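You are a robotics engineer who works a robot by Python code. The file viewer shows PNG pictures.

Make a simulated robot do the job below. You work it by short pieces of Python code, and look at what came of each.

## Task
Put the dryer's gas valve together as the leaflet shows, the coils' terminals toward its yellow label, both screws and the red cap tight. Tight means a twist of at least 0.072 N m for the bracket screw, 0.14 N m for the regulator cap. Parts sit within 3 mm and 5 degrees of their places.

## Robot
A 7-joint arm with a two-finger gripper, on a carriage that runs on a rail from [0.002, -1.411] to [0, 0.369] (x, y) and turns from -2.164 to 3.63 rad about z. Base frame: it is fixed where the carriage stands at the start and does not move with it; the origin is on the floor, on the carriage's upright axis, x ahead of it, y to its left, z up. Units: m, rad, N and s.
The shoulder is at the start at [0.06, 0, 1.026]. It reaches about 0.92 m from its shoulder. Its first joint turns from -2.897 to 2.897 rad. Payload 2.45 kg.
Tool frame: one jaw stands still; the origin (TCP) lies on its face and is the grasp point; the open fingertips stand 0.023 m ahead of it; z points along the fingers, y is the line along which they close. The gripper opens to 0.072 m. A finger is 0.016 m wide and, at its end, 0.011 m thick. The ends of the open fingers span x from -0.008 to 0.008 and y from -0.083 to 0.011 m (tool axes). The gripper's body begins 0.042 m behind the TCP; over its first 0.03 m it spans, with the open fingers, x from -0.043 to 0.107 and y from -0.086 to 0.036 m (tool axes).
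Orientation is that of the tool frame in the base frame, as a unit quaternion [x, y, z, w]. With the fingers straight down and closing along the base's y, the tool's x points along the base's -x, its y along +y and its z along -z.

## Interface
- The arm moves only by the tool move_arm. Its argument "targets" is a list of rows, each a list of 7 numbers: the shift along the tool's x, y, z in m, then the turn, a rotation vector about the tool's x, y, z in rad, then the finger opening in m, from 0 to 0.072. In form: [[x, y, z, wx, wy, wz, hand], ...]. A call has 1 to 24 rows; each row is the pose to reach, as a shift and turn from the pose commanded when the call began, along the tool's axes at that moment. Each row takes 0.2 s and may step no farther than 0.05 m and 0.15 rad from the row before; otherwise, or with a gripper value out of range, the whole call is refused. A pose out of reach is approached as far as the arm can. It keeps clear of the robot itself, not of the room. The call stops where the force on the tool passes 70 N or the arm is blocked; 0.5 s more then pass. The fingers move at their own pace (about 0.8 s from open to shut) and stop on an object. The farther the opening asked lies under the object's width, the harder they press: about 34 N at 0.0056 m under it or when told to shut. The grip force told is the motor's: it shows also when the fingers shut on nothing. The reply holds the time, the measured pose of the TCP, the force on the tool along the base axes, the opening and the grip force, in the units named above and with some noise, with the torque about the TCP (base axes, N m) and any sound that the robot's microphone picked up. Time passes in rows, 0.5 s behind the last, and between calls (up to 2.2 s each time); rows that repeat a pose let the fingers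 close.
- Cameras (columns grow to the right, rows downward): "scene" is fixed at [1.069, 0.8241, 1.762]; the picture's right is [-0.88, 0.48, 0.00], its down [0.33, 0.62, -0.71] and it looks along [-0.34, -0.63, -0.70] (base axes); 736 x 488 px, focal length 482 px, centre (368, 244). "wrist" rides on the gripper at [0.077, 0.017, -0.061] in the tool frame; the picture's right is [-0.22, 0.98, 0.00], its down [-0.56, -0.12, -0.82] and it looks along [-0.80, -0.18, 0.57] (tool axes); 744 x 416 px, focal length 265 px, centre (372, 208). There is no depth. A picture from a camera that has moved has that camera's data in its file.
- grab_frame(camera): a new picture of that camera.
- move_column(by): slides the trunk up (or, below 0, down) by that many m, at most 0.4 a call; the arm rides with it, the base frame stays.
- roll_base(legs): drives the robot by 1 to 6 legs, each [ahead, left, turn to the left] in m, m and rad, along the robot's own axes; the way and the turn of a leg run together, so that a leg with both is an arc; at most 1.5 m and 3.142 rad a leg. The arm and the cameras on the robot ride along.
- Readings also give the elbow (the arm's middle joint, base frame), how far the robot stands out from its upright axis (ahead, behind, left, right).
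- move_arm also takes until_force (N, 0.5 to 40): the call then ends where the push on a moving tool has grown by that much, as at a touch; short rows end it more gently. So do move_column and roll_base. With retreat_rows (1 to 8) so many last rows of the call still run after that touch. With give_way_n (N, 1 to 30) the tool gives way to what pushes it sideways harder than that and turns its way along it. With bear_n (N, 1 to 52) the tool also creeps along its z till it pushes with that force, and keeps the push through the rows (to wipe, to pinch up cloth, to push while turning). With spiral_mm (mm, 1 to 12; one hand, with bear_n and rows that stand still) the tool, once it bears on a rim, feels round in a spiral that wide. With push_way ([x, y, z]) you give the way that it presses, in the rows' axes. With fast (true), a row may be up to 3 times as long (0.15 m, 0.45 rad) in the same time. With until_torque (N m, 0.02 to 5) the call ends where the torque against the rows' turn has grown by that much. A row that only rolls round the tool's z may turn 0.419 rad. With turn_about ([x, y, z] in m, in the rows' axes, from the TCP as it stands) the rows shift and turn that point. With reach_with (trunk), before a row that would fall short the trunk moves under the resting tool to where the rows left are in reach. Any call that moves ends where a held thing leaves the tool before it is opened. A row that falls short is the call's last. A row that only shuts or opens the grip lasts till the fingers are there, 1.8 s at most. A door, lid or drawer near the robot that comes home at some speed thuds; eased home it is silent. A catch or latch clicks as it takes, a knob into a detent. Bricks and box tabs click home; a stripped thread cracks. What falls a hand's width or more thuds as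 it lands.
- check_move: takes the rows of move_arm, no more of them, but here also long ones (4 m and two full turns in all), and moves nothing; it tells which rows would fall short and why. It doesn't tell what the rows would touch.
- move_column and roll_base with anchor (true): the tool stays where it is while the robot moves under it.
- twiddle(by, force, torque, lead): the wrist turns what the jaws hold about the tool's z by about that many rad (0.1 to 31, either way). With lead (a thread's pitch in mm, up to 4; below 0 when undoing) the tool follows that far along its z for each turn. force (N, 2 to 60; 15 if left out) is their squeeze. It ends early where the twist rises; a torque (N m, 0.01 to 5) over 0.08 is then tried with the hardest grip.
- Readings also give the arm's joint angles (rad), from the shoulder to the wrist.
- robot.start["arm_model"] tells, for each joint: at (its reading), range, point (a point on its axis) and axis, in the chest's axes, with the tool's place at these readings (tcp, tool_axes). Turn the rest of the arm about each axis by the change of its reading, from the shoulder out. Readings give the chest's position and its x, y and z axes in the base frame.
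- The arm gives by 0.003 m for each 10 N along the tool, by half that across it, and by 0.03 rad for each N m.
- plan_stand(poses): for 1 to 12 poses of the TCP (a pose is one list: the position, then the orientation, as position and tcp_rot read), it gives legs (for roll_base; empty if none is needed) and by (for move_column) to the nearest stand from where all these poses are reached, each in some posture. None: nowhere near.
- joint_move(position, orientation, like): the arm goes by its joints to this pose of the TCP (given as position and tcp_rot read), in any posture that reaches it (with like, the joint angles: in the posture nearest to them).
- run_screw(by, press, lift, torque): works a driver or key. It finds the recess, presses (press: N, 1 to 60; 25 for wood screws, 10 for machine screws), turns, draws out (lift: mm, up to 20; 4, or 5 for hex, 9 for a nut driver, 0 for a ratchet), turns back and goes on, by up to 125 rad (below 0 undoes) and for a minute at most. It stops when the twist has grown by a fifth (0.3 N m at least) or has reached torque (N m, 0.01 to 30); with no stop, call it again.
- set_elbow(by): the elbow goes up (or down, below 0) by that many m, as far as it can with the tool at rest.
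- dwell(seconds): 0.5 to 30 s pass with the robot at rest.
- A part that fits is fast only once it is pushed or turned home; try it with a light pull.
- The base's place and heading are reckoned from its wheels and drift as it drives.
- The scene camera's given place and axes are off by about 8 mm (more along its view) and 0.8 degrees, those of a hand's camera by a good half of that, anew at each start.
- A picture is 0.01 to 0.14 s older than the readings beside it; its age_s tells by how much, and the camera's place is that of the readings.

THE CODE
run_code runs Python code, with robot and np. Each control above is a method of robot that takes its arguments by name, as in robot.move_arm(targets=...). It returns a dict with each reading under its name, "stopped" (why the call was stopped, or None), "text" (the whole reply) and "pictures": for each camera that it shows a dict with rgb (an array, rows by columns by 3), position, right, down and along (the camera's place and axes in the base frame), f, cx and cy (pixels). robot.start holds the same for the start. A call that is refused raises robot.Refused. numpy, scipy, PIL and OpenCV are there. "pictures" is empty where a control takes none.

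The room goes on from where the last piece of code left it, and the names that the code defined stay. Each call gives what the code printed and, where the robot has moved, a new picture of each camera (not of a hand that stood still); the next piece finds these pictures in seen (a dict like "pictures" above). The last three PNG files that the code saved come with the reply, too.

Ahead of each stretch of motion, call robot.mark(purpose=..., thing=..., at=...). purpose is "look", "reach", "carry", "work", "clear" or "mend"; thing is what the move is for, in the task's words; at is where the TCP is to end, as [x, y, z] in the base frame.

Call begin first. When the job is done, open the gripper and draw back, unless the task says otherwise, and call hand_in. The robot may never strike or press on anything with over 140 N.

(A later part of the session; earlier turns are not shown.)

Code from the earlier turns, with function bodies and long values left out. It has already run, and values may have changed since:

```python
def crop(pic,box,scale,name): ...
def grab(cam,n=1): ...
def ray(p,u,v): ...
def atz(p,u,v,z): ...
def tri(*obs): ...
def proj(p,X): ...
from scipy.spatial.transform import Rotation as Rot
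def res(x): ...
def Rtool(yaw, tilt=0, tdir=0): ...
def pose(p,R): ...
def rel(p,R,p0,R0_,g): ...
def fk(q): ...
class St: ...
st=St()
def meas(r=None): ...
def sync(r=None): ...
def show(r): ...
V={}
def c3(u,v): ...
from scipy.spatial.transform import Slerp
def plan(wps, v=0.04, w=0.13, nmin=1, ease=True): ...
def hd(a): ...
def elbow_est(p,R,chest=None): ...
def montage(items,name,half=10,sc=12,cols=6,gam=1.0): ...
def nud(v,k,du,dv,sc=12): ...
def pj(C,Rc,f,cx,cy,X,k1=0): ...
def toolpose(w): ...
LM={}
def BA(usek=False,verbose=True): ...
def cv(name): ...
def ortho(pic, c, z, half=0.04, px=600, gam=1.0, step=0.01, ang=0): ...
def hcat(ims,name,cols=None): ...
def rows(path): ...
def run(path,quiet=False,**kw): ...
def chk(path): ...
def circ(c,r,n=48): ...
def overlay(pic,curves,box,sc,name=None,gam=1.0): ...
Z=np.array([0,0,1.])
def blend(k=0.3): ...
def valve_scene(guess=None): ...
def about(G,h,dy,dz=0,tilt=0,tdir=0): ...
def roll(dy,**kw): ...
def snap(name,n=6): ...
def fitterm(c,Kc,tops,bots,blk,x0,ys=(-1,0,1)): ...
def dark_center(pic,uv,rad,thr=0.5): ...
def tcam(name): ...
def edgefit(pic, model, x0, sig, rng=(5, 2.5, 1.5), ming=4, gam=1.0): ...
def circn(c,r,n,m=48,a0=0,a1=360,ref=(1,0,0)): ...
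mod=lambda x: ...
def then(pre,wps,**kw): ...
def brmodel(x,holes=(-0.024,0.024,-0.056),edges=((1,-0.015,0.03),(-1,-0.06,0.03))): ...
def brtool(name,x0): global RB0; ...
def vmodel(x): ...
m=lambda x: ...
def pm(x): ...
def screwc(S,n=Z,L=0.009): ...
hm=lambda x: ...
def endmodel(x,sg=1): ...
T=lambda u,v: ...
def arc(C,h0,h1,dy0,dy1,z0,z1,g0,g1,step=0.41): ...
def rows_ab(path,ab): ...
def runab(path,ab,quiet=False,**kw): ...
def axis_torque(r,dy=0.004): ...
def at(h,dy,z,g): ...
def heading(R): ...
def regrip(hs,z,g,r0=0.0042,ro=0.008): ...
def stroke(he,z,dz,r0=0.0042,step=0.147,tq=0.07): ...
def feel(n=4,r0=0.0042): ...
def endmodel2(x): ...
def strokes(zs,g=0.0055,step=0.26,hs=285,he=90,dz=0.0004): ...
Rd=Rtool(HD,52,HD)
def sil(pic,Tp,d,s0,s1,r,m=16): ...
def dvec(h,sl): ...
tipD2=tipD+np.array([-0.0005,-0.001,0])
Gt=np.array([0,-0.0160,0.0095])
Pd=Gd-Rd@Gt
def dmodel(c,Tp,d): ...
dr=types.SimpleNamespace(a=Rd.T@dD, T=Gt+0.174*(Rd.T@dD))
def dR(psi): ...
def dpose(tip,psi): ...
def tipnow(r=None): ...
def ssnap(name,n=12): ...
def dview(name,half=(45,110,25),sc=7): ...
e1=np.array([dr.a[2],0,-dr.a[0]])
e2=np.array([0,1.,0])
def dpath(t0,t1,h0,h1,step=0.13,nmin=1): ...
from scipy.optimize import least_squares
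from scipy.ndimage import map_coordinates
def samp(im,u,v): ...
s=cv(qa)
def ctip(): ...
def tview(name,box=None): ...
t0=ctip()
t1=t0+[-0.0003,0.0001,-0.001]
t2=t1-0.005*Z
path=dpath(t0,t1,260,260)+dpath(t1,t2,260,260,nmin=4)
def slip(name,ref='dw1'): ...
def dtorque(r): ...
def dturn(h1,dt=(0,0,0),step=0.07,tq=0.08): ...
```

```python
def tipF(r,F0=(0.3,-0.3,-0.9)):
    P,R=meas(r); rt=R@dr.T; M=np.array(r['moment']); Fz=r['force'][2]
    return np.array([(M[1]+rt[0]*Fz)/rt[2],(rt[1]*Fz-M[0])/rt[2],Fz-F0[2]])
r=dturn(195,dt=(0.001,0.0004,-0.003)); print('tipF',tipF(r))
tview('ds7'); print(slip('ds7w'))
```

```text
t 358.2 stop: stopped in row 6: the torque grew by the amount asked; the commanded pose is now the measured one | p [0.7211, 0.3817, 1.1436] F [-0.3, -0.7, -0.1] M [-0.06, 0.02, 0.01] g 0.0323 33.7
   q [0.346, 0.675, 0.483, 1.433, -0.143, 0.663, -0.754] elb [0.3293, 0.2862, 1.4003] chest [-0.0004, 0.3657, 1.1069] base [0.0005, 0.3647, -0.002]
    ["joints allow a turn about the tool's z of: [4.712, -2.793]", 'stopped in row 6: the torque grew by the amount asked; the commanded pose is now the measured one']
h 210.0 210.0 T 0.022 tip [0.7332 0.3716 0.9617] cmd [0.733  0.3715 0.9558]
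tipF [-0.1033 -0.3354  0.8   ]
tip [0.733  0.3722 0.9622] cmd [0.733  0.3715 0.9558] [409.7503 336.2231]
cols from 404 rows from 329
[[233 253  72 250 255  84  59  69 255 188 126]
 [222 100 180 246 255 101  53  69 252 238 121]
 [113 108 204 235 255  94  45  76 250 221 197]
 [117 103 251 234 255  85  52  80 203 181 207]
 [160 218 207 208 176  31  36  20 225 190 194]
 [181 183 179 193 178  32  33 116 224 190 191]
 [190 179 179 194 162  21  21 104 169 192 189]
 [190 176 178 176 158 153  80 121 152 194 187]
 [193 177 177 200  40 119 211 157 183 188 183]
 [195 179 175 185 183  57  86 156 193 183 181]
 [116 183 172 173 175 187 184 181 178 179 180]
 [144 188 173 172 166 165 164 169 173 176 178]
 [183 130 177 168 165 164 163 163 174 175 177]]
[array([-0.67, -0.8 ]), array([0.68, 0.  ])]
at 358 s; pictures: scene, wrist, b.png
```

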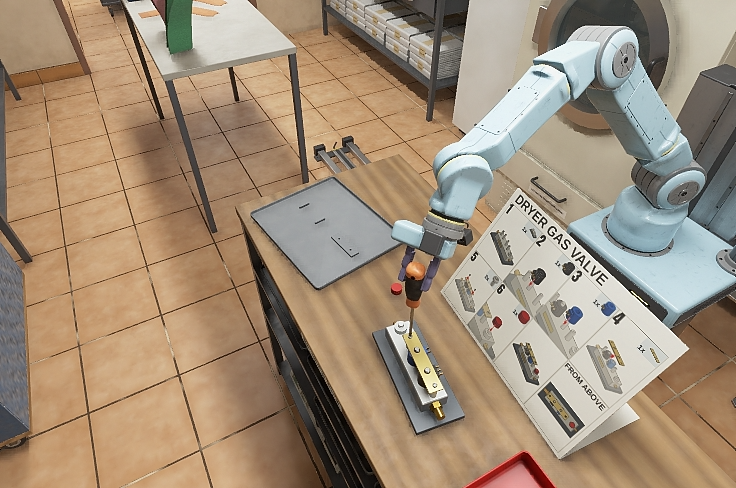

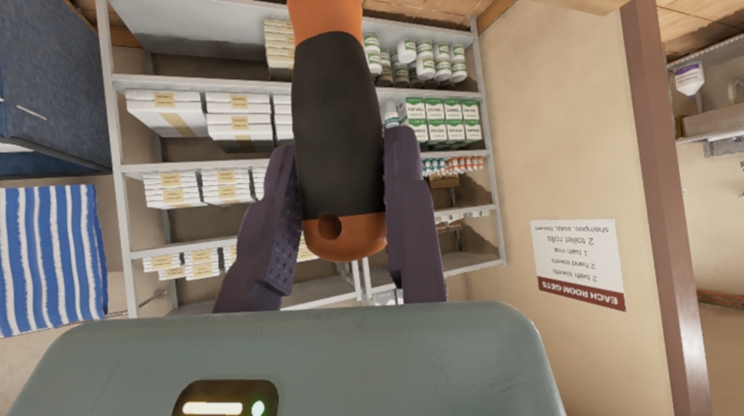

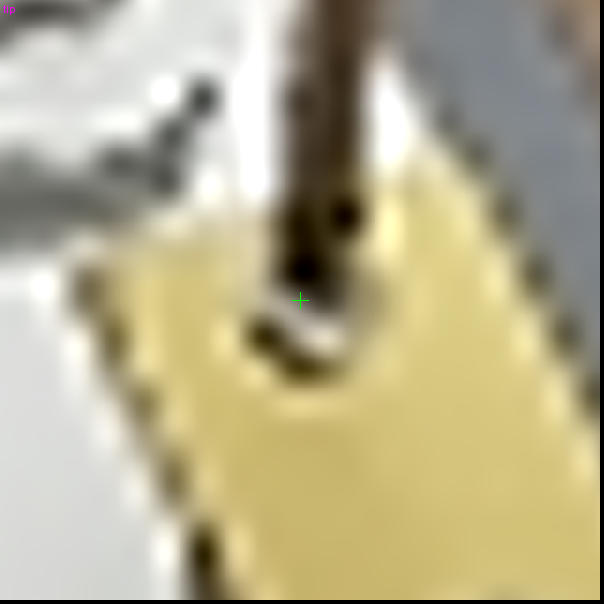

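```python
st.P,st.R=V['ds7']['P'].copy(),V['ds7']['R'].copy(); dr.h=heading(st.R)
print(Rot.from_matrix(st.R@dR(dr.h).T).as_rotvec())
t0=ctip(); t1=np.array([0.7328,0.3717,0.9545])
path=dpath(t0,t1,dr.h,dr.h,nmin=3)+dpath(t1,t1,dr.h,204,step=0.06)
r=runab(path,dr.T); dr.h=204
print('T',round(dtorque(r),3),'tipF',tipF(r),heading(meas()[1]))
tview('ds8'); print(slip('ds8w'))
```

```text
[ 0.0056 -0.0042  0.0018]
t 359.5 stop: None | p [0.7221, 0.3843, 1.1446] F [-1.5, 0.8, 13.6] M [0.05, 0.13, 0.29] g 0.0323 33.9
   q [0.284, 0.656, 0.407, 1.445, -0.143, 0.62, -0.634] elb [0.328, 0.2969, 1.406] chest [-0.0017, 0.3636, 1.1073] base [0.0005, 0.3648, -0.002]
    ["joints allow a turn about the tool's z of: [4.538, -2.967]"]
T 0.299 tipF [-1.5395  1.2211 14.5   ] 204.99552281214784
tip [0.7335 0.3722 0.9617] cmd [0.7328 0.3717 0.9545] [409.4671 336.4365]
cols from 404 rows from 329
[[233 252  67 251 255 152  53  82 251 186 124]
 [223  97 181 248 255  84  48  74 252 240 124]
 [109 104 205 241 255  99  42  76 250 221 193]
 [115 101 242 238 254  78  48  79 194 185 207]
 [160 217 205 207 174  44  33  20 224 193 196]
 [178 180 178 190 180  36  31  95 227 193 191]
 [187 178 178 191 159  27  18 112 169 196 192]
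 [188 176 178 176 157 152  53 128 151 198 188]
 [193 176 177 196  38 124 224 163 177 192 187]
 [197 181 176 187 185  54  91 167 193 188 186]
 [106 183 173 173 179 190 186 180 181 184 184]
 [138 187 175 173 170 170 169 172 176 180 182]
 [190 141 179 171 169 169 167 167 176 178 180]]
[array([-0.63, -0.86]), array([0.73, 0.09])]
at 360 s; pictures: scene, wrist, b.png
```

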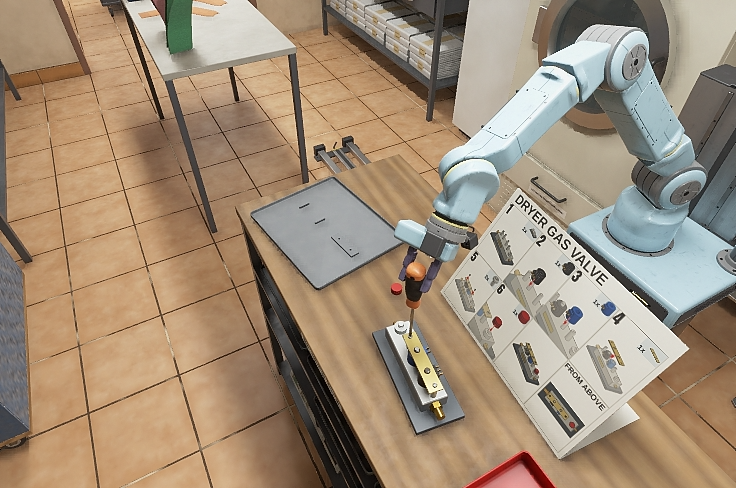

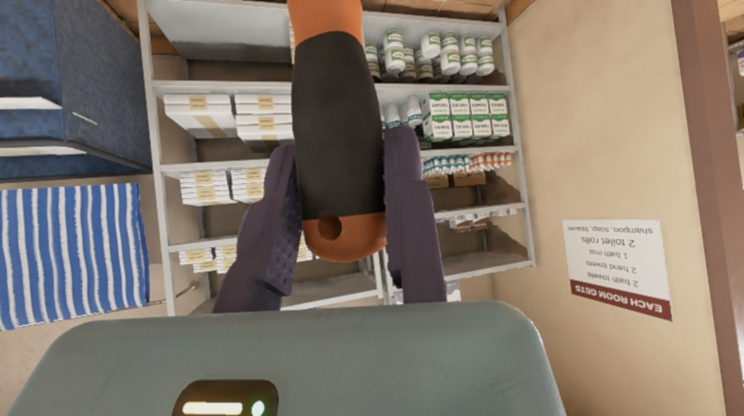

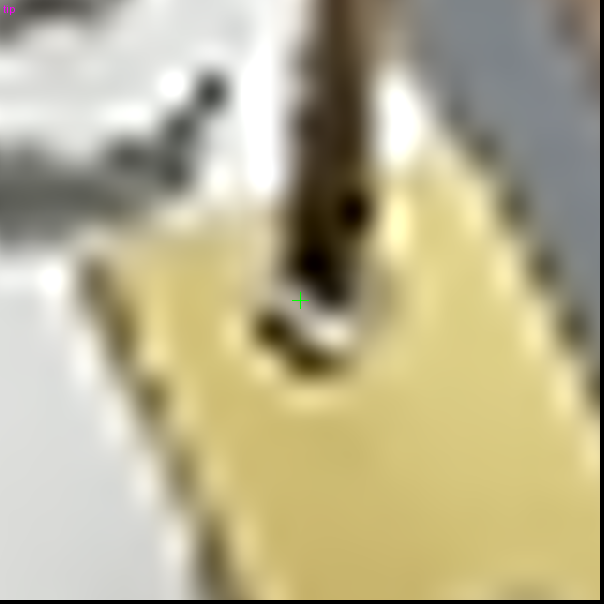

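```python
print(atz(s,434.85,384.65,0.963))
t0=ctip(); ta=np.array([t0[0],t0[1],0.961]); tb=np.array([t0[0],t0[1],0.970]); t2=np.array([0.7495,0.4828,0.967])
pre=[dpose(ta,210),dpose(tb,210)]
path=then(pre,[dpose(tb+[0.001,0.008,0.010],210),dpose(t2+[-0.001,-0.008,0.012],205),dpose(t2,205)],v=0.025)
robot.mark(purpose='carry',thing='screwdriver to the second bracket screw',at=[float(v) for v in path[-1][0]])
r=runab(path,dr.T); dr.h=205
tview('ds9'); print(slip('ds9w'))
```

```text
[0.7487 0.4828 0.963 ]
t 361.6 stop: None | p [0.7394, 0.4954, 1.1481] F [0.4, -0.3, -1.3] M [0.04, 0.01, -0.01] g 0.0323 34.2
   q [0.007, 0.691, 0.286, 1.33, -0.227, 0.653, -0.408] elb [0.3455, 0.369, 1.3976] chest [-0.0001, 0.364, 1.1081] base [0.0005, 0.3648, -0.002]
    ["joints allow a turn about the tool's z of: [4.363, -2.967]"]
tip [0.7501 0.4834 0.9664] cmd [0.7495 0.4828 0.967 ] [434.5674 384.3018]
cols from 429 rows from 377
[[235 235 235 234 239 246  50  73  92  43 127]
 [235 235 235 234 240 242  58  65  67 236 103]
 [235 235 235 235 243 198  48  74  52 250 107]
 [236 236 236 235 244 150  44  92 212 246 240]
 [236 235 235 238 247 126  60  57 211 243 247]
 [235 235 235 243 250  55  53  33 247 242 245]
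 [234 234 236 239 169 101  40  24 248 241 239]
 [233 233 239 211 139 243 254 126 231 241 238]
 [233 234 239 169 212 255 239 189 223 241 236]
 [233 232 238 220  57 194 193  72 243 238 237]
 [233 232 233 243 212  21 137 233 244 237 237]
 [235 233 232 235 243 245 244 239 237 237 241]
 [239 233 233 232 232 233 232 232 242 246 246]]
[array([-1.03, -0.86]), array([0.71, 0.03])]
at 362 s; pictures: scene, wrist, b.png
```

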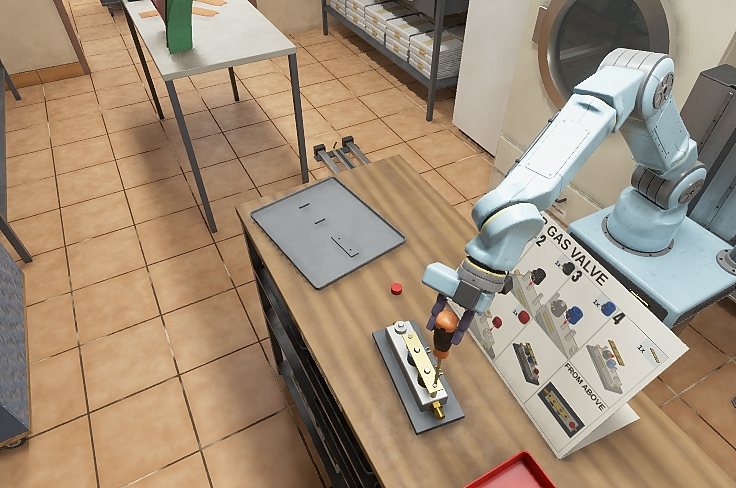

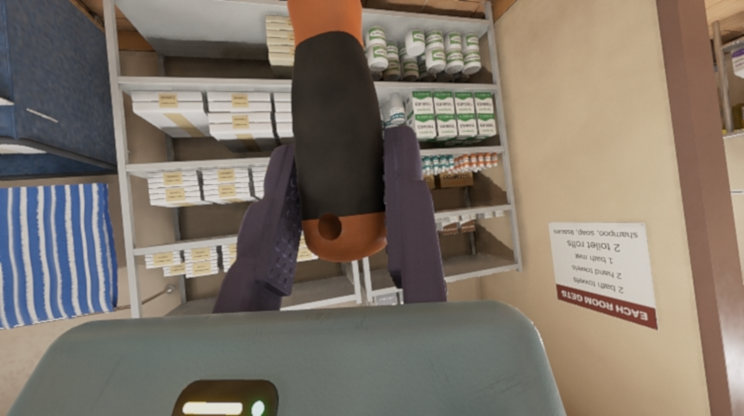

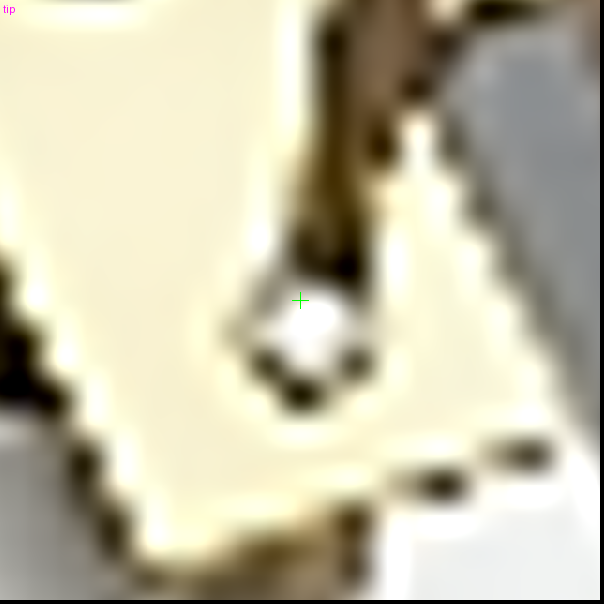

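```python
t0=ctip(); t1=t0+[0.0010,0.0001,-0.003]; t2=np.array([t1[0],t1[1],0.958])
path=dpath(t0,t1,205,205)+dpath(t1,t2,205,205,nmin=4)
robot.mark(purpose='work',thing='second bracket screw',at=[float(v) for v in path[-1][0]])
r=runab(path,dr.T); print('tipF',tipF(r),tipnow())
tview('ds10')
if 3<tipF(r)[2]<14 and tipnow()[2]>0.9595:
    r=dturn(163,step=0.031,tq=0.1); print('tipF',tipF(r))
    tview('ds11')
```

```text
t 362.7 stop: None | p [0.7387, 0.495, 1.1441] F [-1.1, 0.5, 9.4] M [0.03, 0.1, -0.03] g 0.0323 33.8
   q [0.01, 0.696, 0.288, 1.333, -0.223, 0.641, -0.408] elb [0.3471, 0.3721, 1.3969] chest [-0.0012, 0.3637, 1.1075] base [0.0005, 0.3648, -0.002]
    ["joints allow a turn about the tool's z of: [4.363, -3.142]"]
tipF [-1.1072  0.8314 10.3   ] [0.7495 0.4821 0.9623]
tip [0.7503 0.4835 0.9624] cmd [0.7505 0.4829 0.958 ] [434.2481 385.4976]
cols from 429 rows from 378
[[234 234 234 234 243 176  39  69  66 246 101]
 [234 234 234 235 245 148  43  74 213 248 105]
 [234 235 234 236 249  30  48  89 196 245 241]
 [234 234 233 238 249  39  58 102 245 244 247]
 [233 233 234 242 250  43  53  42 247 242 245]
 [233 233 235 235 203  42  54 101 249 241 240]
 [232 232 238 210 204  36  40 173 224 241 239]
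 [232 232 239 166 245 224 213 234 247 240 238]
 [232 232 238 217  60 227 229  71 243 238 237]
 [232 232 233 242 210  21 121 235 244 237 237]
 [235 232 231 233 242 244 243 236 237 239 241]
 [237 232 232 230 229 230 229 230 242 245 245]
 [244 234 232 232 233 237 241 241 189 120  81]]
t 367.9 stop: stopped in row 24: the torque grew by the amount asked; the commanded pose is now the measured one | p [0.749, 0.4996, 1.1431] F [0.9, 0.1, 1.6] M [-0.07, -0.07, 0.04] g 0.0323 34.5
   q [-0.429, 0.742, -0.293, 1.251, -0.33, 0.74, 0.393] elb [0.3372, 0.4787, 1.3824] chest [-0.0007, 0.3643, 1.1076] base [0.0005, 0.3648, -0.002]
    ["joints allow a turn about the tool's z of: [3.665, -3.84]", 'stopped in row 24: the torque grew by the amount asked; the commanded pose is now the measured one']
h 166.6 166.6 T 0.024 tip [0.7511 0.482  0.9614] cmd [0.7505 0.4829 0.958 ]
tipF [ 0.3668 -0.2301  2.5   ]
tip [0.7515 0.4819 0.9616] cmd [0.7505 0.4829 0.958 ] [433.1668 385.2902]
cols from 428 rows from 378
[[230 229 228 227 229 243 131  42  52 211 238]
 [230 229 227 227 229 247  28  68  42 192 244]
 [230 229 229 227 231 249  31  84  42 232 239]
 [230 229 229 227 230 249  32  64  44 242 231]
 [230 228 229 227 233 249  96  36 203 242 227]
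 [230 230 229 232 222 243  27  17 193 240 228]
 [230 230 229 237 213 249  30  20 250 201 231]
 [230 230 229 239 120 225 197 110 251 226 232]
 [231 230 228 237 220  27 248 249  75 235 231]
 [236 230 230 232 240 199 128 147 219 235 230]
 [244 233 230 229 230 236 236 233 230 230 233]
 [247 237 231 230 227 225 226 222 224 237 244]
 [221 243 231 231 229 230 234 239 233 183 122]]
at 368 s; pictures: scene, wrist, b.png
```

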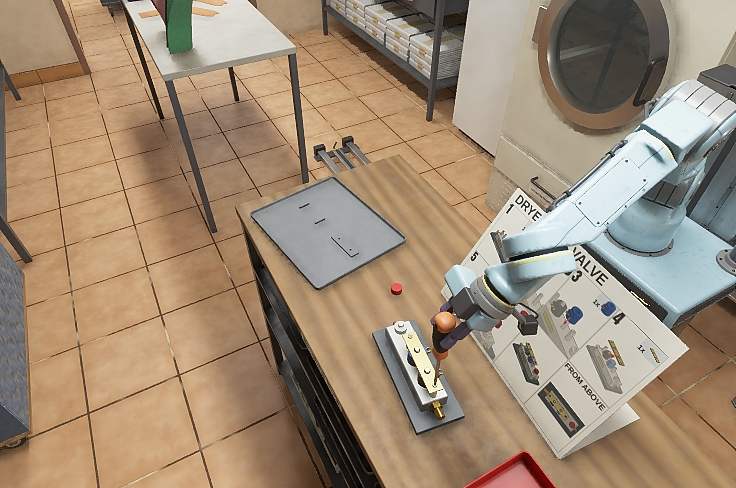

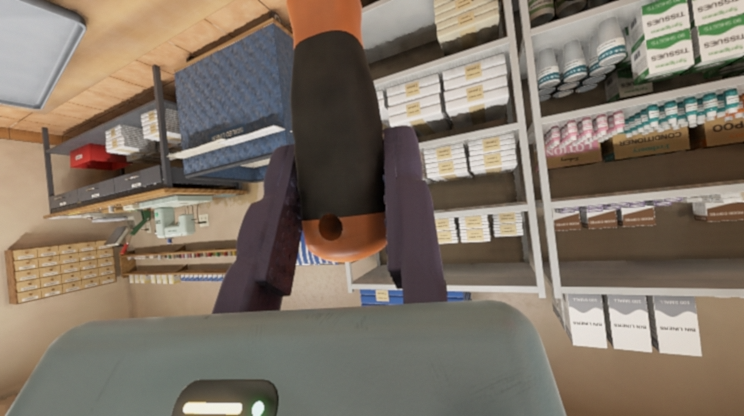

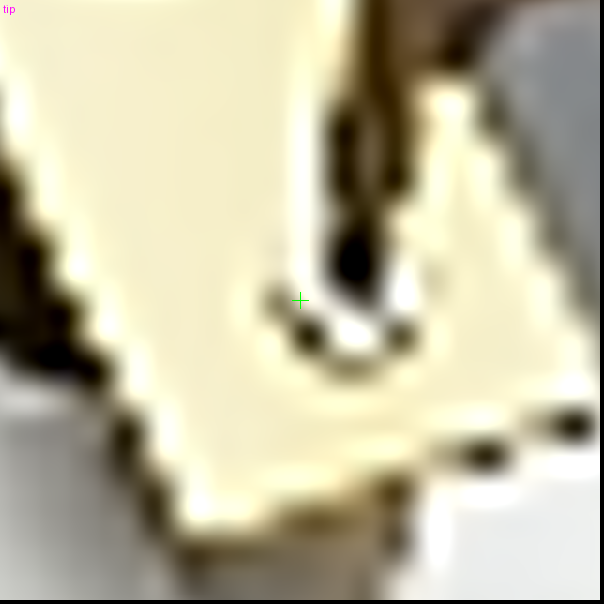

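```python
st.P,st.R=V['ds11']['P'].copy(),V['ds11']['R'].copy(); dr.h=heading(st.R)
print(dr.h,Rot.from_matrix(st.R@dR(dr.h).T).as_rotvec())
t0=ctip(); R0=st.R.copy()
def dp2(dz,dh): R=Rot.from_rotvec(Z*np.radians(dh)).as_matrix()@R0; return (t0-dz*Z-R@dr.T,R,0.0)
path=[dp2(0.002,0),dp2(0.004,0),dp2(0.0045,-1.7),dp2(0.0045,-3.3)]
r=runab(path,dr.T); dr.h=heading(st.R)
print('T',round(dtorque(r),3),'tipF',tipF(r),heading(meas()[1]))
tview('ds12'); print(slip('ds12w'))
```

```text
166.63024838825717 [-0.009  -0.0082 -0.0047]
t 369.1 stop: None | p [0.7488, 0.4999, 1.143] F [0.6, 1.1, 9.0] M [-0.1, 0.07, 0.16] g 0.0323 33.6
   q [-0.454, 0.756, -0.33, 1.237, -0.34, 0.761, 0.443] elb [0.3399, 0.4835, 1.379] chest [-0.0021, 0.3643, 1.1081] base [0.0005, 0.3648, -0.002]
    ["joints allow a turn about the tool's z of: [3.491, -3.84]"]
T 0.149 tipF [-0.4875  0.3348  9.9   ] 163.87491604536802
tip [0.7514 0.4817 0.961 ] cmd [0.7515 0.4819 0.9571] [433.1515 385.3504]
cols from 428 rows from 378
[[232 231 230 229 230 241 159  98  47 156 225]
 [230 230 230 229 230 244 119  99  39 168 242]
 [230 230 229 228 230 248  26  85  38 217 236]
 [230 230 229 228 232 250  34  71  42 240 230]
 [230 230 229 229 235 251  24  40 182 241 224]
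 [230 229 228 231 224 247  27  16 166 240 225]
 [229 229 230 236 199 250  30  20 251 198 229]
 [229 229 230 238 129 239 202  42 251 201 230]
 [231 229 229 235 212  55 249 252  78 232 229]
 [236 230 229 230 238 189 123 128 220 236 228]
 [243 231 229 229 228 235 236 234 228 225 229]
 [247 237 230 229 227 225 223 220 222 235 242]
 [218 243 231 229 229 228 233 237 234 180 110]]
[array([-1.31, -1.45]), array([1.4 , 0.32])]
at 369 s; pictures: scene, wrist, b.png
```

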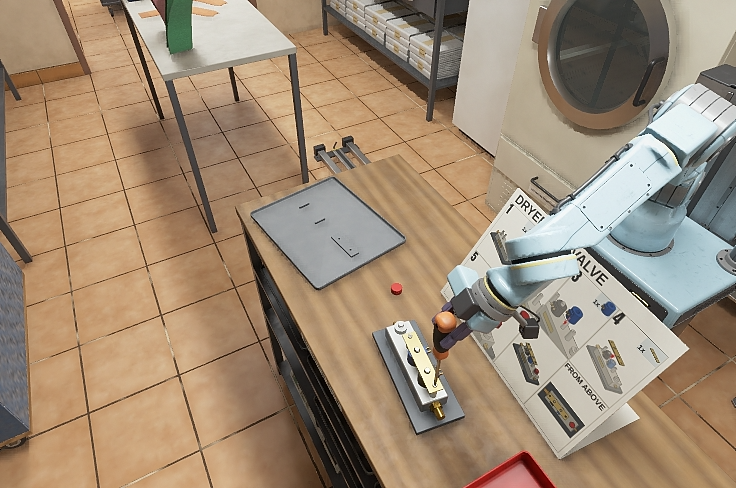

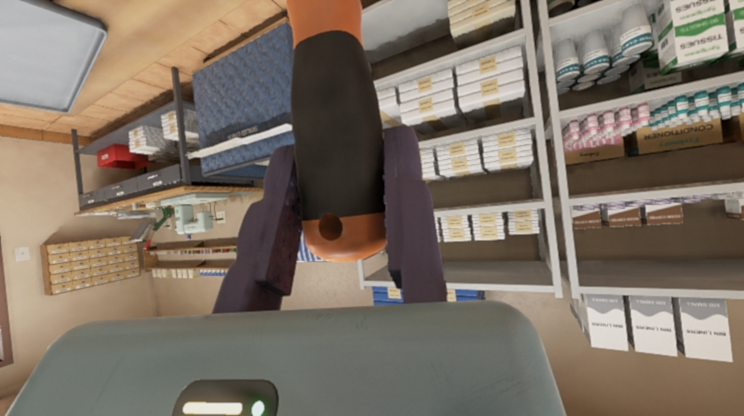

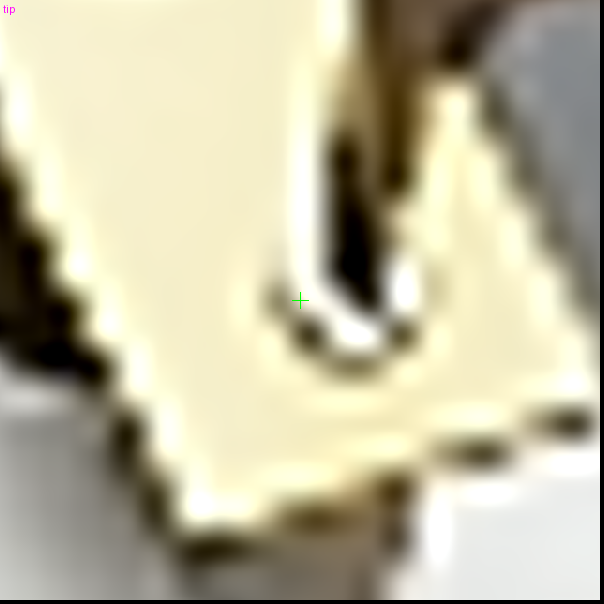

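```python
pre=[dp2(0.001,-0.3),dp2(-0.008,0),dp2(-0.026,0),dp2(-0.038,0)]
robot.mark(purpose='carry',thing='screwdriver back to the tray',at=[float(v) for v in Pd])
r=runab(pre,dr.T)
roll(-0.375)
ssnap('ds13'); dview('ds13')
s=cv(V['ds13']); crop(s,(360,270,480,440),6,'b.png')
dr.T2=dr.T+0.0028*e1
Rl=Rtool(98.8,50.9,98.8); Gw=Pd+Rd@Gt; Pl=Gw-Rl@Gt
print(Pl,Pl+Rl@dr.T2,tipD2)
path=plan([(Pl+0.035*Z,Rtool(98.8,47,98.8),0.0),(Pl+0.006*Z,Rl,0.0)],v=0.03,w=0.11)
for p,R,g in path: print(p,p+R@dr.T2,elbow_est(p,R)[:2])
print(chk(path))
```

```text
t 370.4 stop: None | p [0.7498, 0.4981, 1.1812] F [0.3, -0.9, -0.2] M [0.01, -0.02, 0.01] g 0.0323 33.9
   q [-0.415, 0.716, -0.284, 1.175, -0.347, 0.859, 0.323] elb [0.3297, 0.4716, 1.3891] chest [-0.0006, 0.3647, 1.1072] base [0.0005, 0.3648, -0.002]
    ["joints allow a turn about the tool's z of: [3.665, -3.665]"]
rolled [ 0.0005 -0.3774 -0.001 ] tcp moved [ 0.0028 -0.3794  0.0005]
t 372.9 stop: None | p [0.7523, 0.12, 1.1818] F [-0.2, 0.5, -0.6] M [-0.01, 0.01, -0.01] g 0.0323 33.4
   q [-0.415, 0.717, -0.284, 1.173, -0.347, 0.859, 0.323] elb [0.3329, 0.0936, 1.3913] chest [-0.001, -0.0134, 1.1073] base [0.001, -0.0126, -0.003]
tip [0.7528 0.1035 1.    ] [339.6614 241.4289]
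[ 0.6626 -0.157   0.9081] [0.6198 0.0195 0.8905] [0.6191 0.0193 0.8899]
[0.7459 0.1044 1.1811] [0.7389 0.0937 0.999 ] (np.float64(0.65), array([0.3396, 0.0533, 1.3954]))
[0.7364 0.0744 1.1784] [0.7183 0.0763 0.9968] (np.float64(0.646), array([0.3372, 0.0361, 1.4012]))
[0.7274 0.0461 1.1736] [0.6991 0.0611 0.9939] (np.float64(0.643), array([0.3364, 0.0199, 1.4042]))
[0.7189 0.0196 1.1667] [0.6813 0.0481 0.9903] (np.float64(0.641), array([0.3374, 0.0042, 1.4046]))
[ 0.7111 -0.0051  1.1578] [0.6652 0.037  0.9863] (np.float64(0.64), array([ 0.3399, -0.011 ,  1.4028]))
[ 0.7037 -0.0281  1.1472] [0.6507 0.0279 0.9818] (np.float64(0.64), array([ 0.3438, -0.0259,  1.3988]))
[ 0.697  -0.0492  1.1349] [0.6379 0.0205 0.9769] (np.float64(0.641), array([ 0.3489, -0.0407,  1.3926]))
[ 0.6909 -0.0685  1.1212] [0.627  0.0147 0.9718] (np.float64(0.643), array([ 0.355 , -0.0553,  1.3845]))
[ 0.6853 -0.0859  1.106 ] [0.618  0.0104 0.9664] (np.float64(0.645), array([ 0.3618, -0.0699,  1.3744]))
[ 0.6803 -0.1015  1.0897] [0.6109 0.0074 0.9608] (np.float64(0.648), array([ 0.3691, -0.0843,  1.3623]))
[ 0.676  -0.1152  1.0723] [0.6058 0.0057 0.955 ] (np.float64(0.652), array([ 0.3766, -0.0984,  1.3484]))
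[ 0.6722 -0.127   1.0539] [0.6027 0.0052 0.949 ] (np.float64(0.656), array([ 0.3841, -0.1121,  1.3326]))
[ 0.6691 -0.1369  1.0348] [0.6016 0.0056 0.9429] (np.float64(0.66), array([ 0.3915, -0.1253,  1.315 ]))
[ 0.6665 -0.1449  1.015 ] [0.6024 0.007  0.9366] (np.float64(0.665), array([ 0.3985, -0.1376,  1.2958]))
[ 0.6646 -0.1508  0.9948] [0.6052 0.0092 0.9301] (np.float64(0.67), array([ 0.405 , -0.149 ,  1.2751]))
[ 0.6634 -0.1548  0.9741] [0.6098 0.0122 0.9234] (np.float64(0.675), array([ 0.4108, -0.1591,  1.2529]))
[ 0.6627 -0.1568  0.9532] [0.6163 0.0159 0.9166] (np.float64(0.68), array([ 0.4159, -0.1679,  1.2296]))
[ 0.6626 -0.157   0.9294] [0.6199 0.0188 0.9058] (np.float64(0.687), array([ 0.4209, -0.1751,  1.2027]))
[ 0.6626 -0.157   0.9141] [0.6198 0.0195 0.8965] (np.float64(0.691), array([ 0.4235, -0.1783,  1.1856]))
every row is in reach
at 373 s; pictures: scene, wrist, a.png, b.png
```

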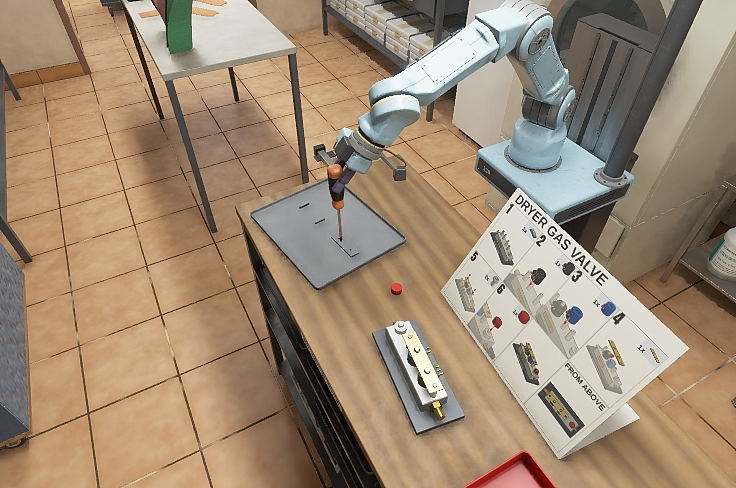

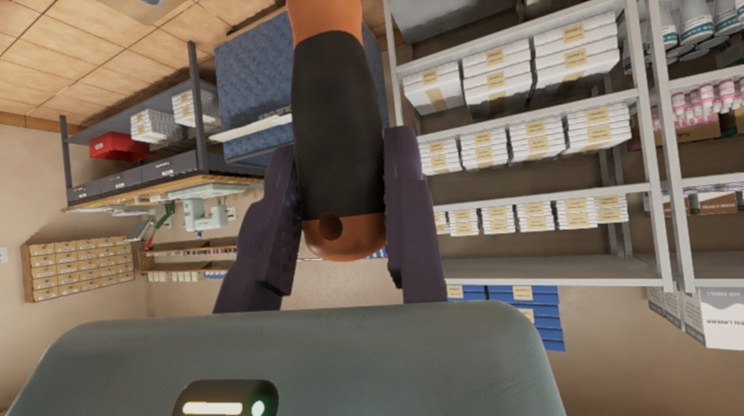

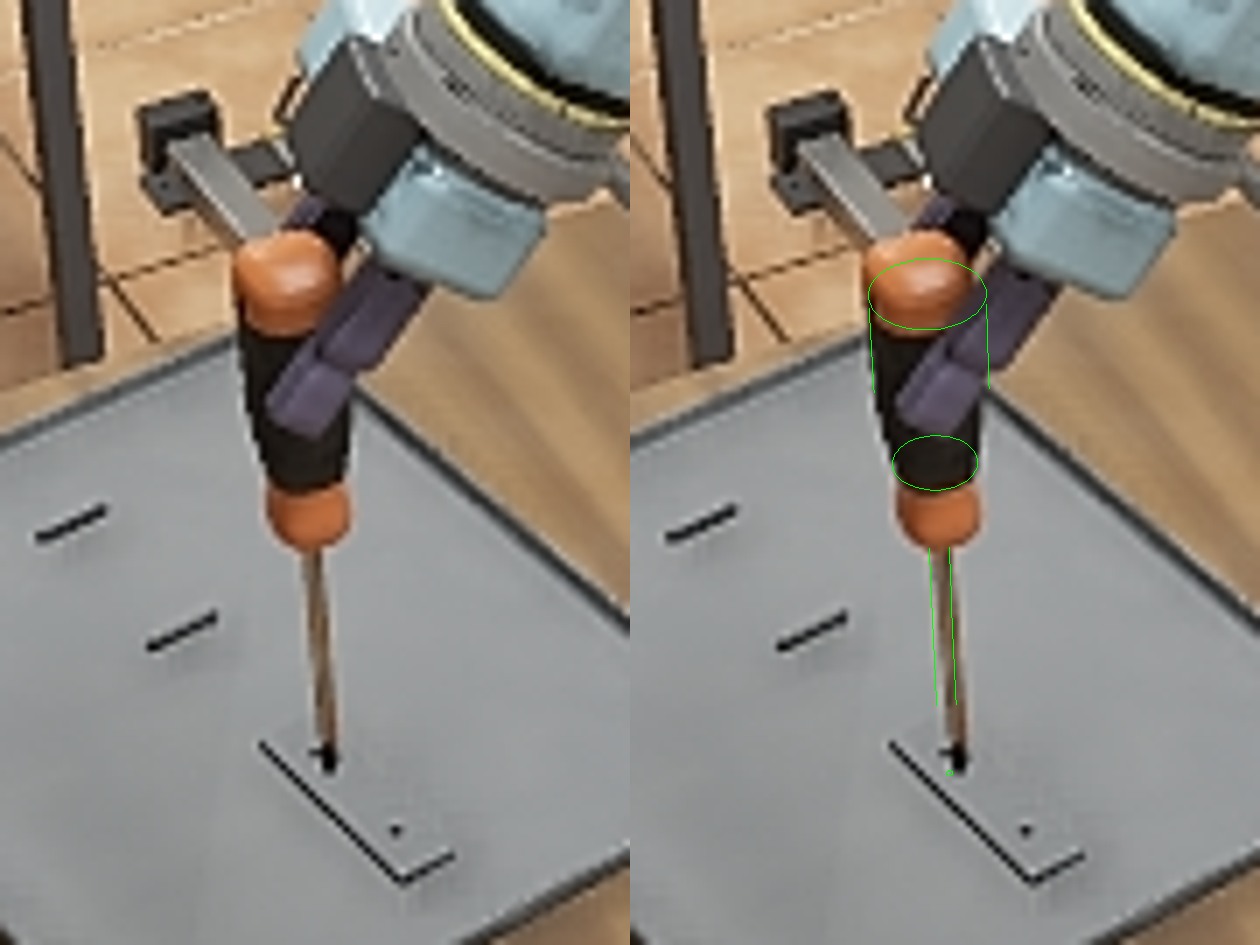

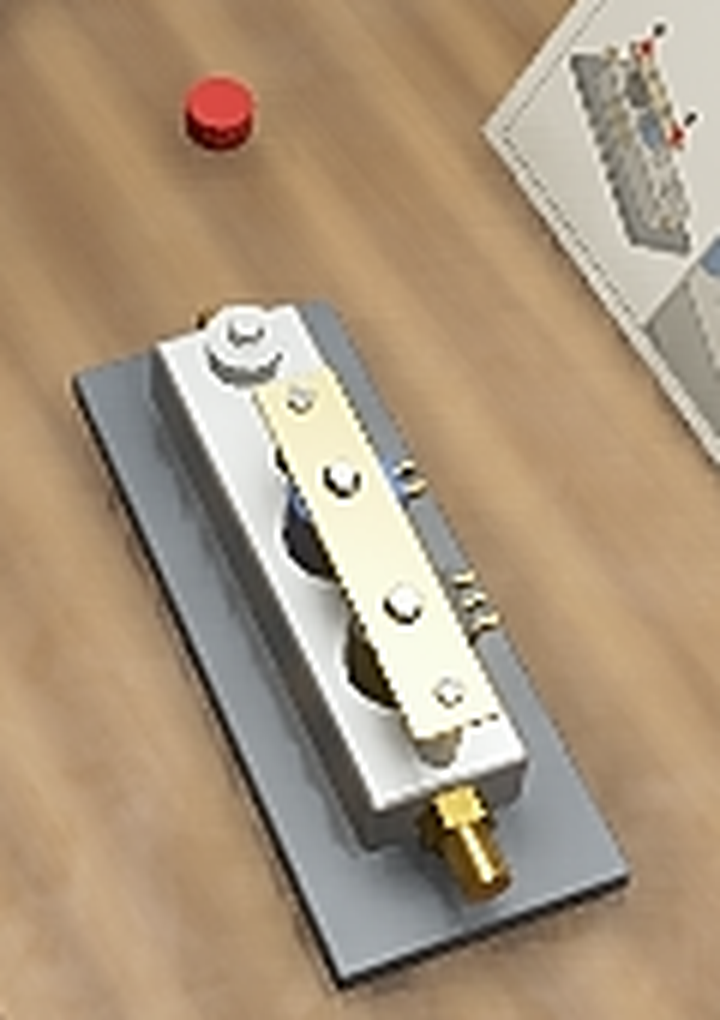

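```python
robot.mark(purpose='carry',thing='screwdriver back to the tray',at=[float(v) for v in Pl])
r=run(path)
r=run([(Pl+z*Z,Rl,0.0) for z in (0.004,0.002,0.0005,-0.001,-0.002)],until_force=2.5)
snap('dl',6)
crop(((V['dl']['rgb'].astype(int)+V['dg']['rgb'])//2).astype(np.uint8),(0,0,744,416),2,'b.png')
```

```text
t 378.0 stop: None | p [0.6614, -0.1562, 0.9136] F [0.1, 1.2, -0.4] M [-0.03, -0.03, -0.03] g 0.0323 33.5
   q [0.414, 1.285, -0.016, 0.911, 0.119, 1.888, 0.14] elb [0.4259, -0.1797, 1.1864] chest [0.0011, -0.0132, 1.1074] base [0.0009, -0.0131, -0.003]
    ["joints allow a turn about the tool's z of: [3.665, -3.665]"]
resync; off by [-0.0016 -0.0003  0.0013]
t 379.7 stop: stopped in row 5: the force on the tool changed by as much as was asked; the commanded pose now lies on the row's line, as far along as the tool got | p [0.661, -0.1573, 0.9074] F [-0.5, 0.1, -0.2] M [0.0, -0.01, -0.02] g 0.0323 33.5
   q [0.414, 1.295, -0.016, 0.906, 0.122, 1.883, 0.14] elb [0.4237, -0.1758, 1.1812] chest [0.0009, -0.0132, 1.1074] base [0.001, -0.0131, -0.003]
    ["joints allow a turn about the tool's z of: [3.665, -3.665]", "stopped in row 5: the force on the tool changed by as much as was asked; the commanded pose now lies on the row's line, as far along as the tool got"]
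at 380 s; pictures: scene, wrist, b.png
```

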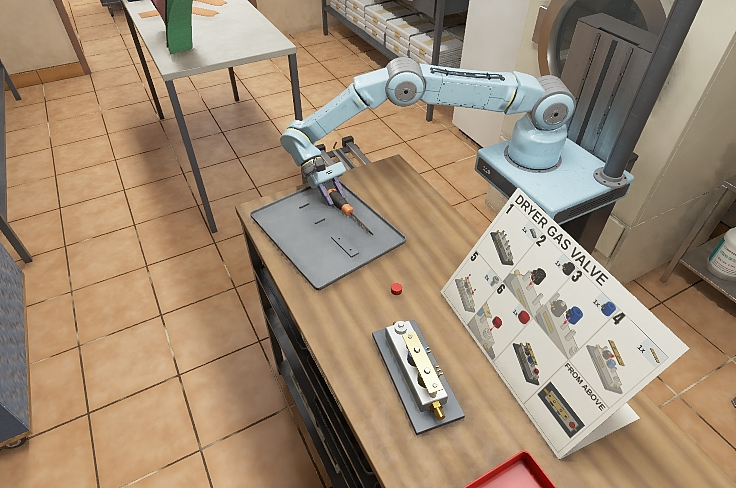

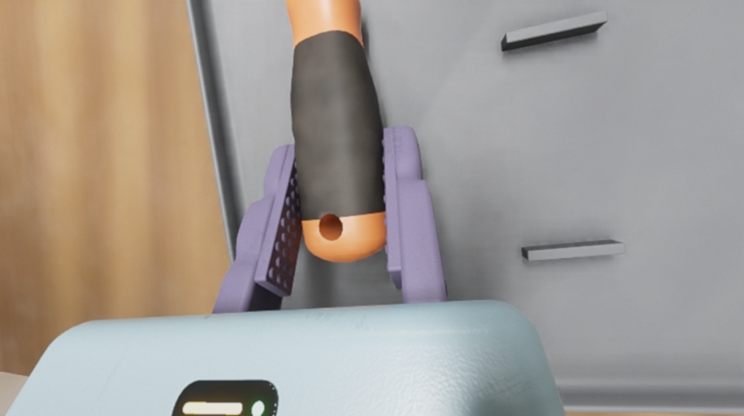

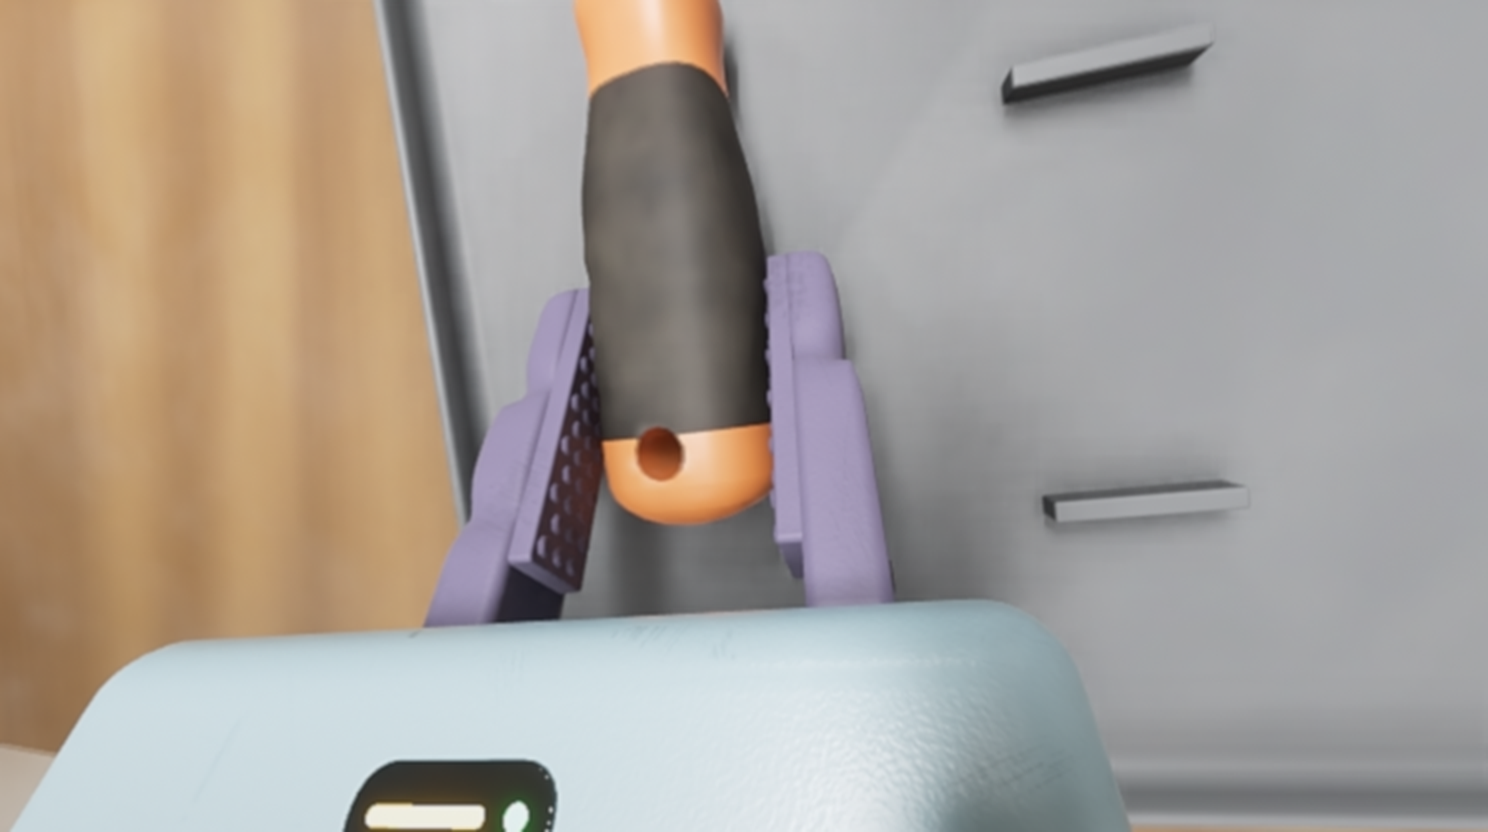

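```python
print(LM['cap'])
s=cv(grab('scene',6)); print(proj(s,LM['cap']))
robot.mark(purpose='clear',thing='screwdriver',at=[float(v) for v in st.P+0.05*Z])
P0=st.P.copy(); y=st.R[:,1]
pre=[(P0,st.R,0.043),(P0+0.004*y+0.003*Z,st.R,0.043),(P0+0.005*y+0.02*Z,st.R,0.043),(P0+0.005*y+0.045*Z,st.R,0.043)]
r=run(pre)
Rc_=Rtool(200); Pc_=np.array([LM['cap'][0],LM['cap'][1],0.945])+0.020*Rc_[:,1]
robot.mark(purpose='reach',thing='red cap',at=[float(v) for v in Pc_-0.039*Z])
Rm_=Slerp([0,1],Rot.from_matrix([st.R,Rc_]))(0.45).as_matrix()
path=plan([([0.661,0.01,0.99],Rm_,0.043),(Pc_,Rc_,0.043)],v=0.04,w=0.135)
print(len(path),chk(path))
r=run(path)
snap('ch',8)
c=cv('ch'); overlay(c,[circn(LM['cap'],0.0135,Z),circn(LM['cap']-0.013*Z,0.0135,Z)],(240,80,480,300),5,'a.png')
```

```text
[0.6591 0.2042 0.894 ]
[396.5942 287.1082]
t 381.2 stop: None | p [0.6675, -0.1542, 0.9515] F [-0.2, 1.3, 0.5] M [0.03, -0.01, -0.01] g 0.0433 0.0
   q [0.408, 1.227, -0.012, 0.915, 0.093, 1.941, 0.154] elb [0.4204, -0.1731, 1.2096] chest [0.0012, -0.0133, 1.1073] base [0.001, -0.0131, -0.003]
    ["joints allow a turn about the tool's z of: [3.665, -3.665]"]
16 every row is in reach
t 385.1 stop: None | p [0.6529, 0.2244, 0.9453] F [0.4, 0.3, -0.1] M [-0.03, 0.01, 0.03] g 0.0433 0.0
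   q [-0.353, 0.995, 0.065, 1.241, -0.349, 1.063, -0.216] elb [0.4017, 0.113, 1.2955] chest [0.0009, -0.0132, 1.1074] base [-0.0002, -0.0165, -0.004]
    ["joints allow a turn about the tool's z of: [4.712, -3.142]"]
at 385 s; pictures: scene, wrist, a.png
```

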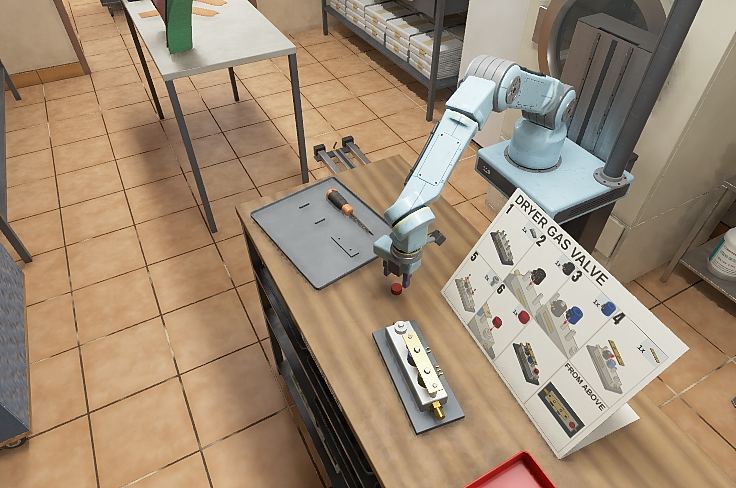

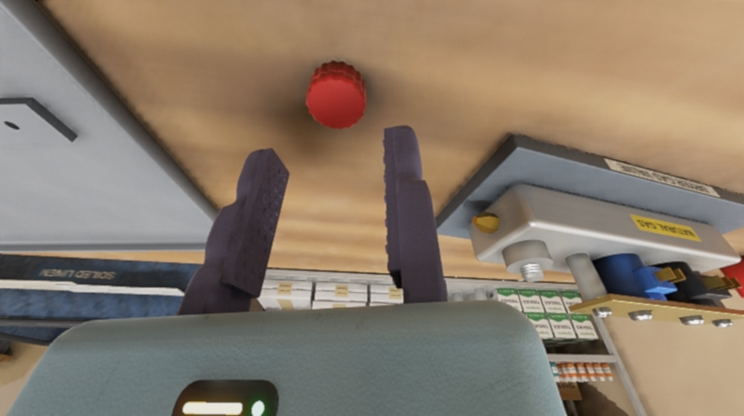

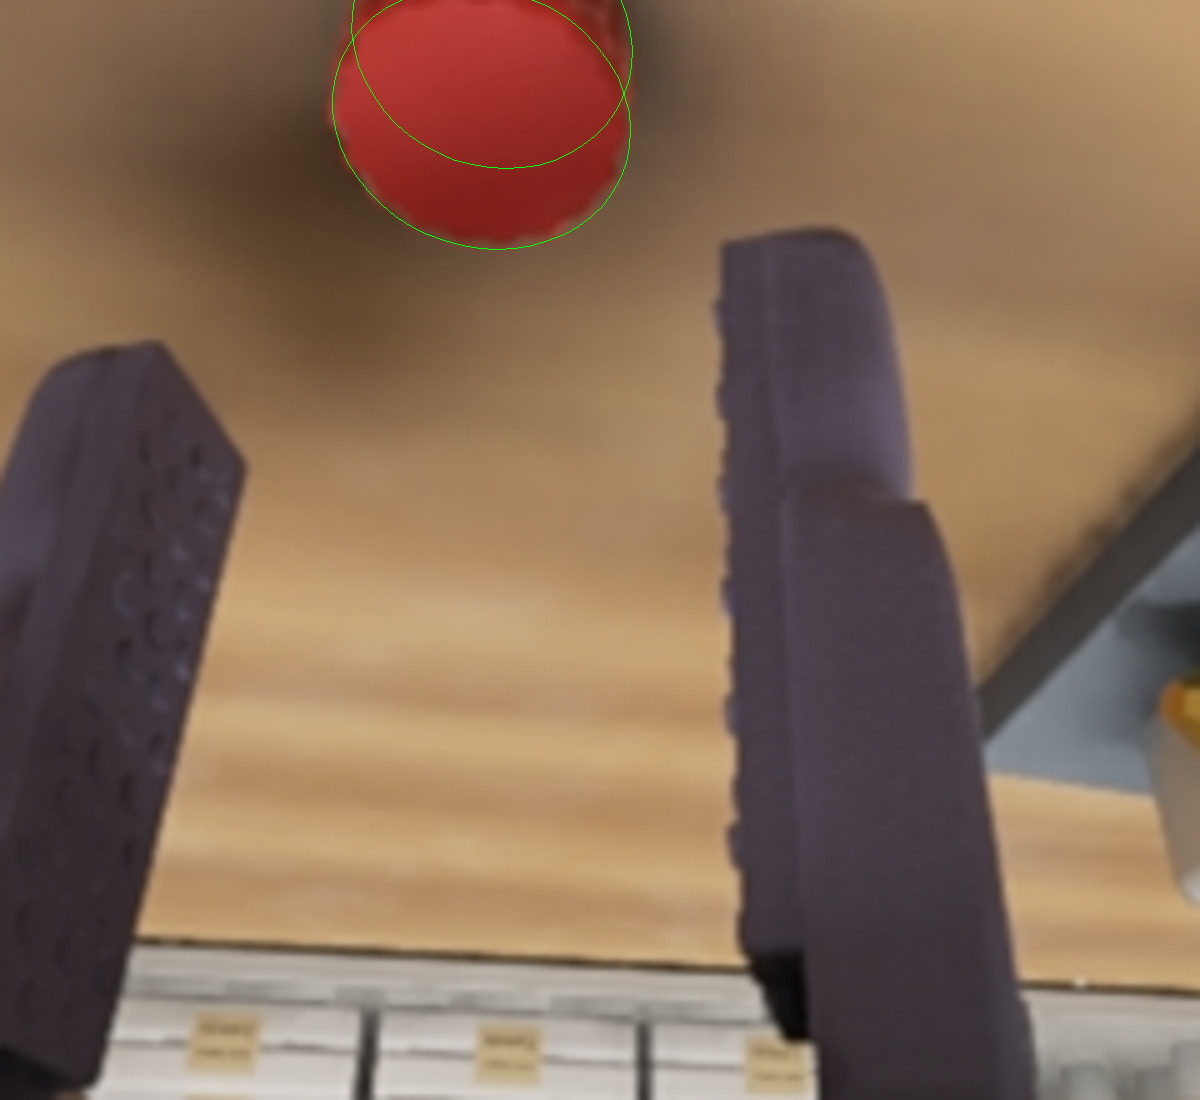

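```python
print(LM)
c=cv('ch'); S0=np.array([0.7253,0.3287,0.945])
overlay(c,[circn(LM['cap'],0.0135,Z),circn(LM['cap']-0.014*Z,0.0135,Z)],(290,45,385,140),10,'a.png',gam=0.7)
a=overlay(c,[],(490,225,580,300),10); b=overlay(c,[circn(S0,0.005,Z),circn(S0-0.007*Z,0.005,Z),circn(S0-0.007*Z,0.012,Z),circn(S0-0.019*Z,0.012,Z)],(490,225,580,300),10); hcat([a,b],'b.png')
crop(V['ch'],(550,235,744,340),9,'c.png')
```

```text
{'bh1': array([ 0.7323, -0.1926,  0.8953]), 'bh2': array([ 0.7275, -0.1612,  0.8951]), 'bh3': array([ 0.7202, -0.1138,  0.8951]), 'bh4': array([ 0.7153, -0.0822,  0.8951]), 'black': array([0.8509, 0.1961, 0.9098]), 'blue': array([ 0.7905, -0.1029,  0.9141]), 'cap': array([0.6591, 0.2042, 0.894 ]), 'gh1': array([ 0.7041, -0.0089,  0.8897]), 'gh2': array([0.6964, 0.0405, 0.8897]), 'leaf': array([0.5719, 0.2587, 0.8855]), 'pc1': array([0.7653, 0.286 , 0.8934]), 'pc2': array([0.6799, 0.3365, 0.893 ]), 'st1': array([0.7629, 0.3791, 0.9566]), 'st2': array([0.8197, 0.4752, 0.9565]), 'tip': array([0.6196, 0.0203, 0.8899]), 'n1': array([0.7344, 0.3736, 0.9562]), 'n2': array([0.7493, 0.4842, 0.9562]), 'np1': array([0.7391, 0.4047, 0.9645]), 'np2': array([0.7452, 0.4523, 0.9645]), 'nreg': array([0.7286, 0.3302, 0.9453]), 'kh': array([0.7464, 0.452 , 1.0055]), 'sa': array([0.717 , 0.2622, 0.892 ])}
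at 385 s; pictures: a.png, b.png, c.png
```

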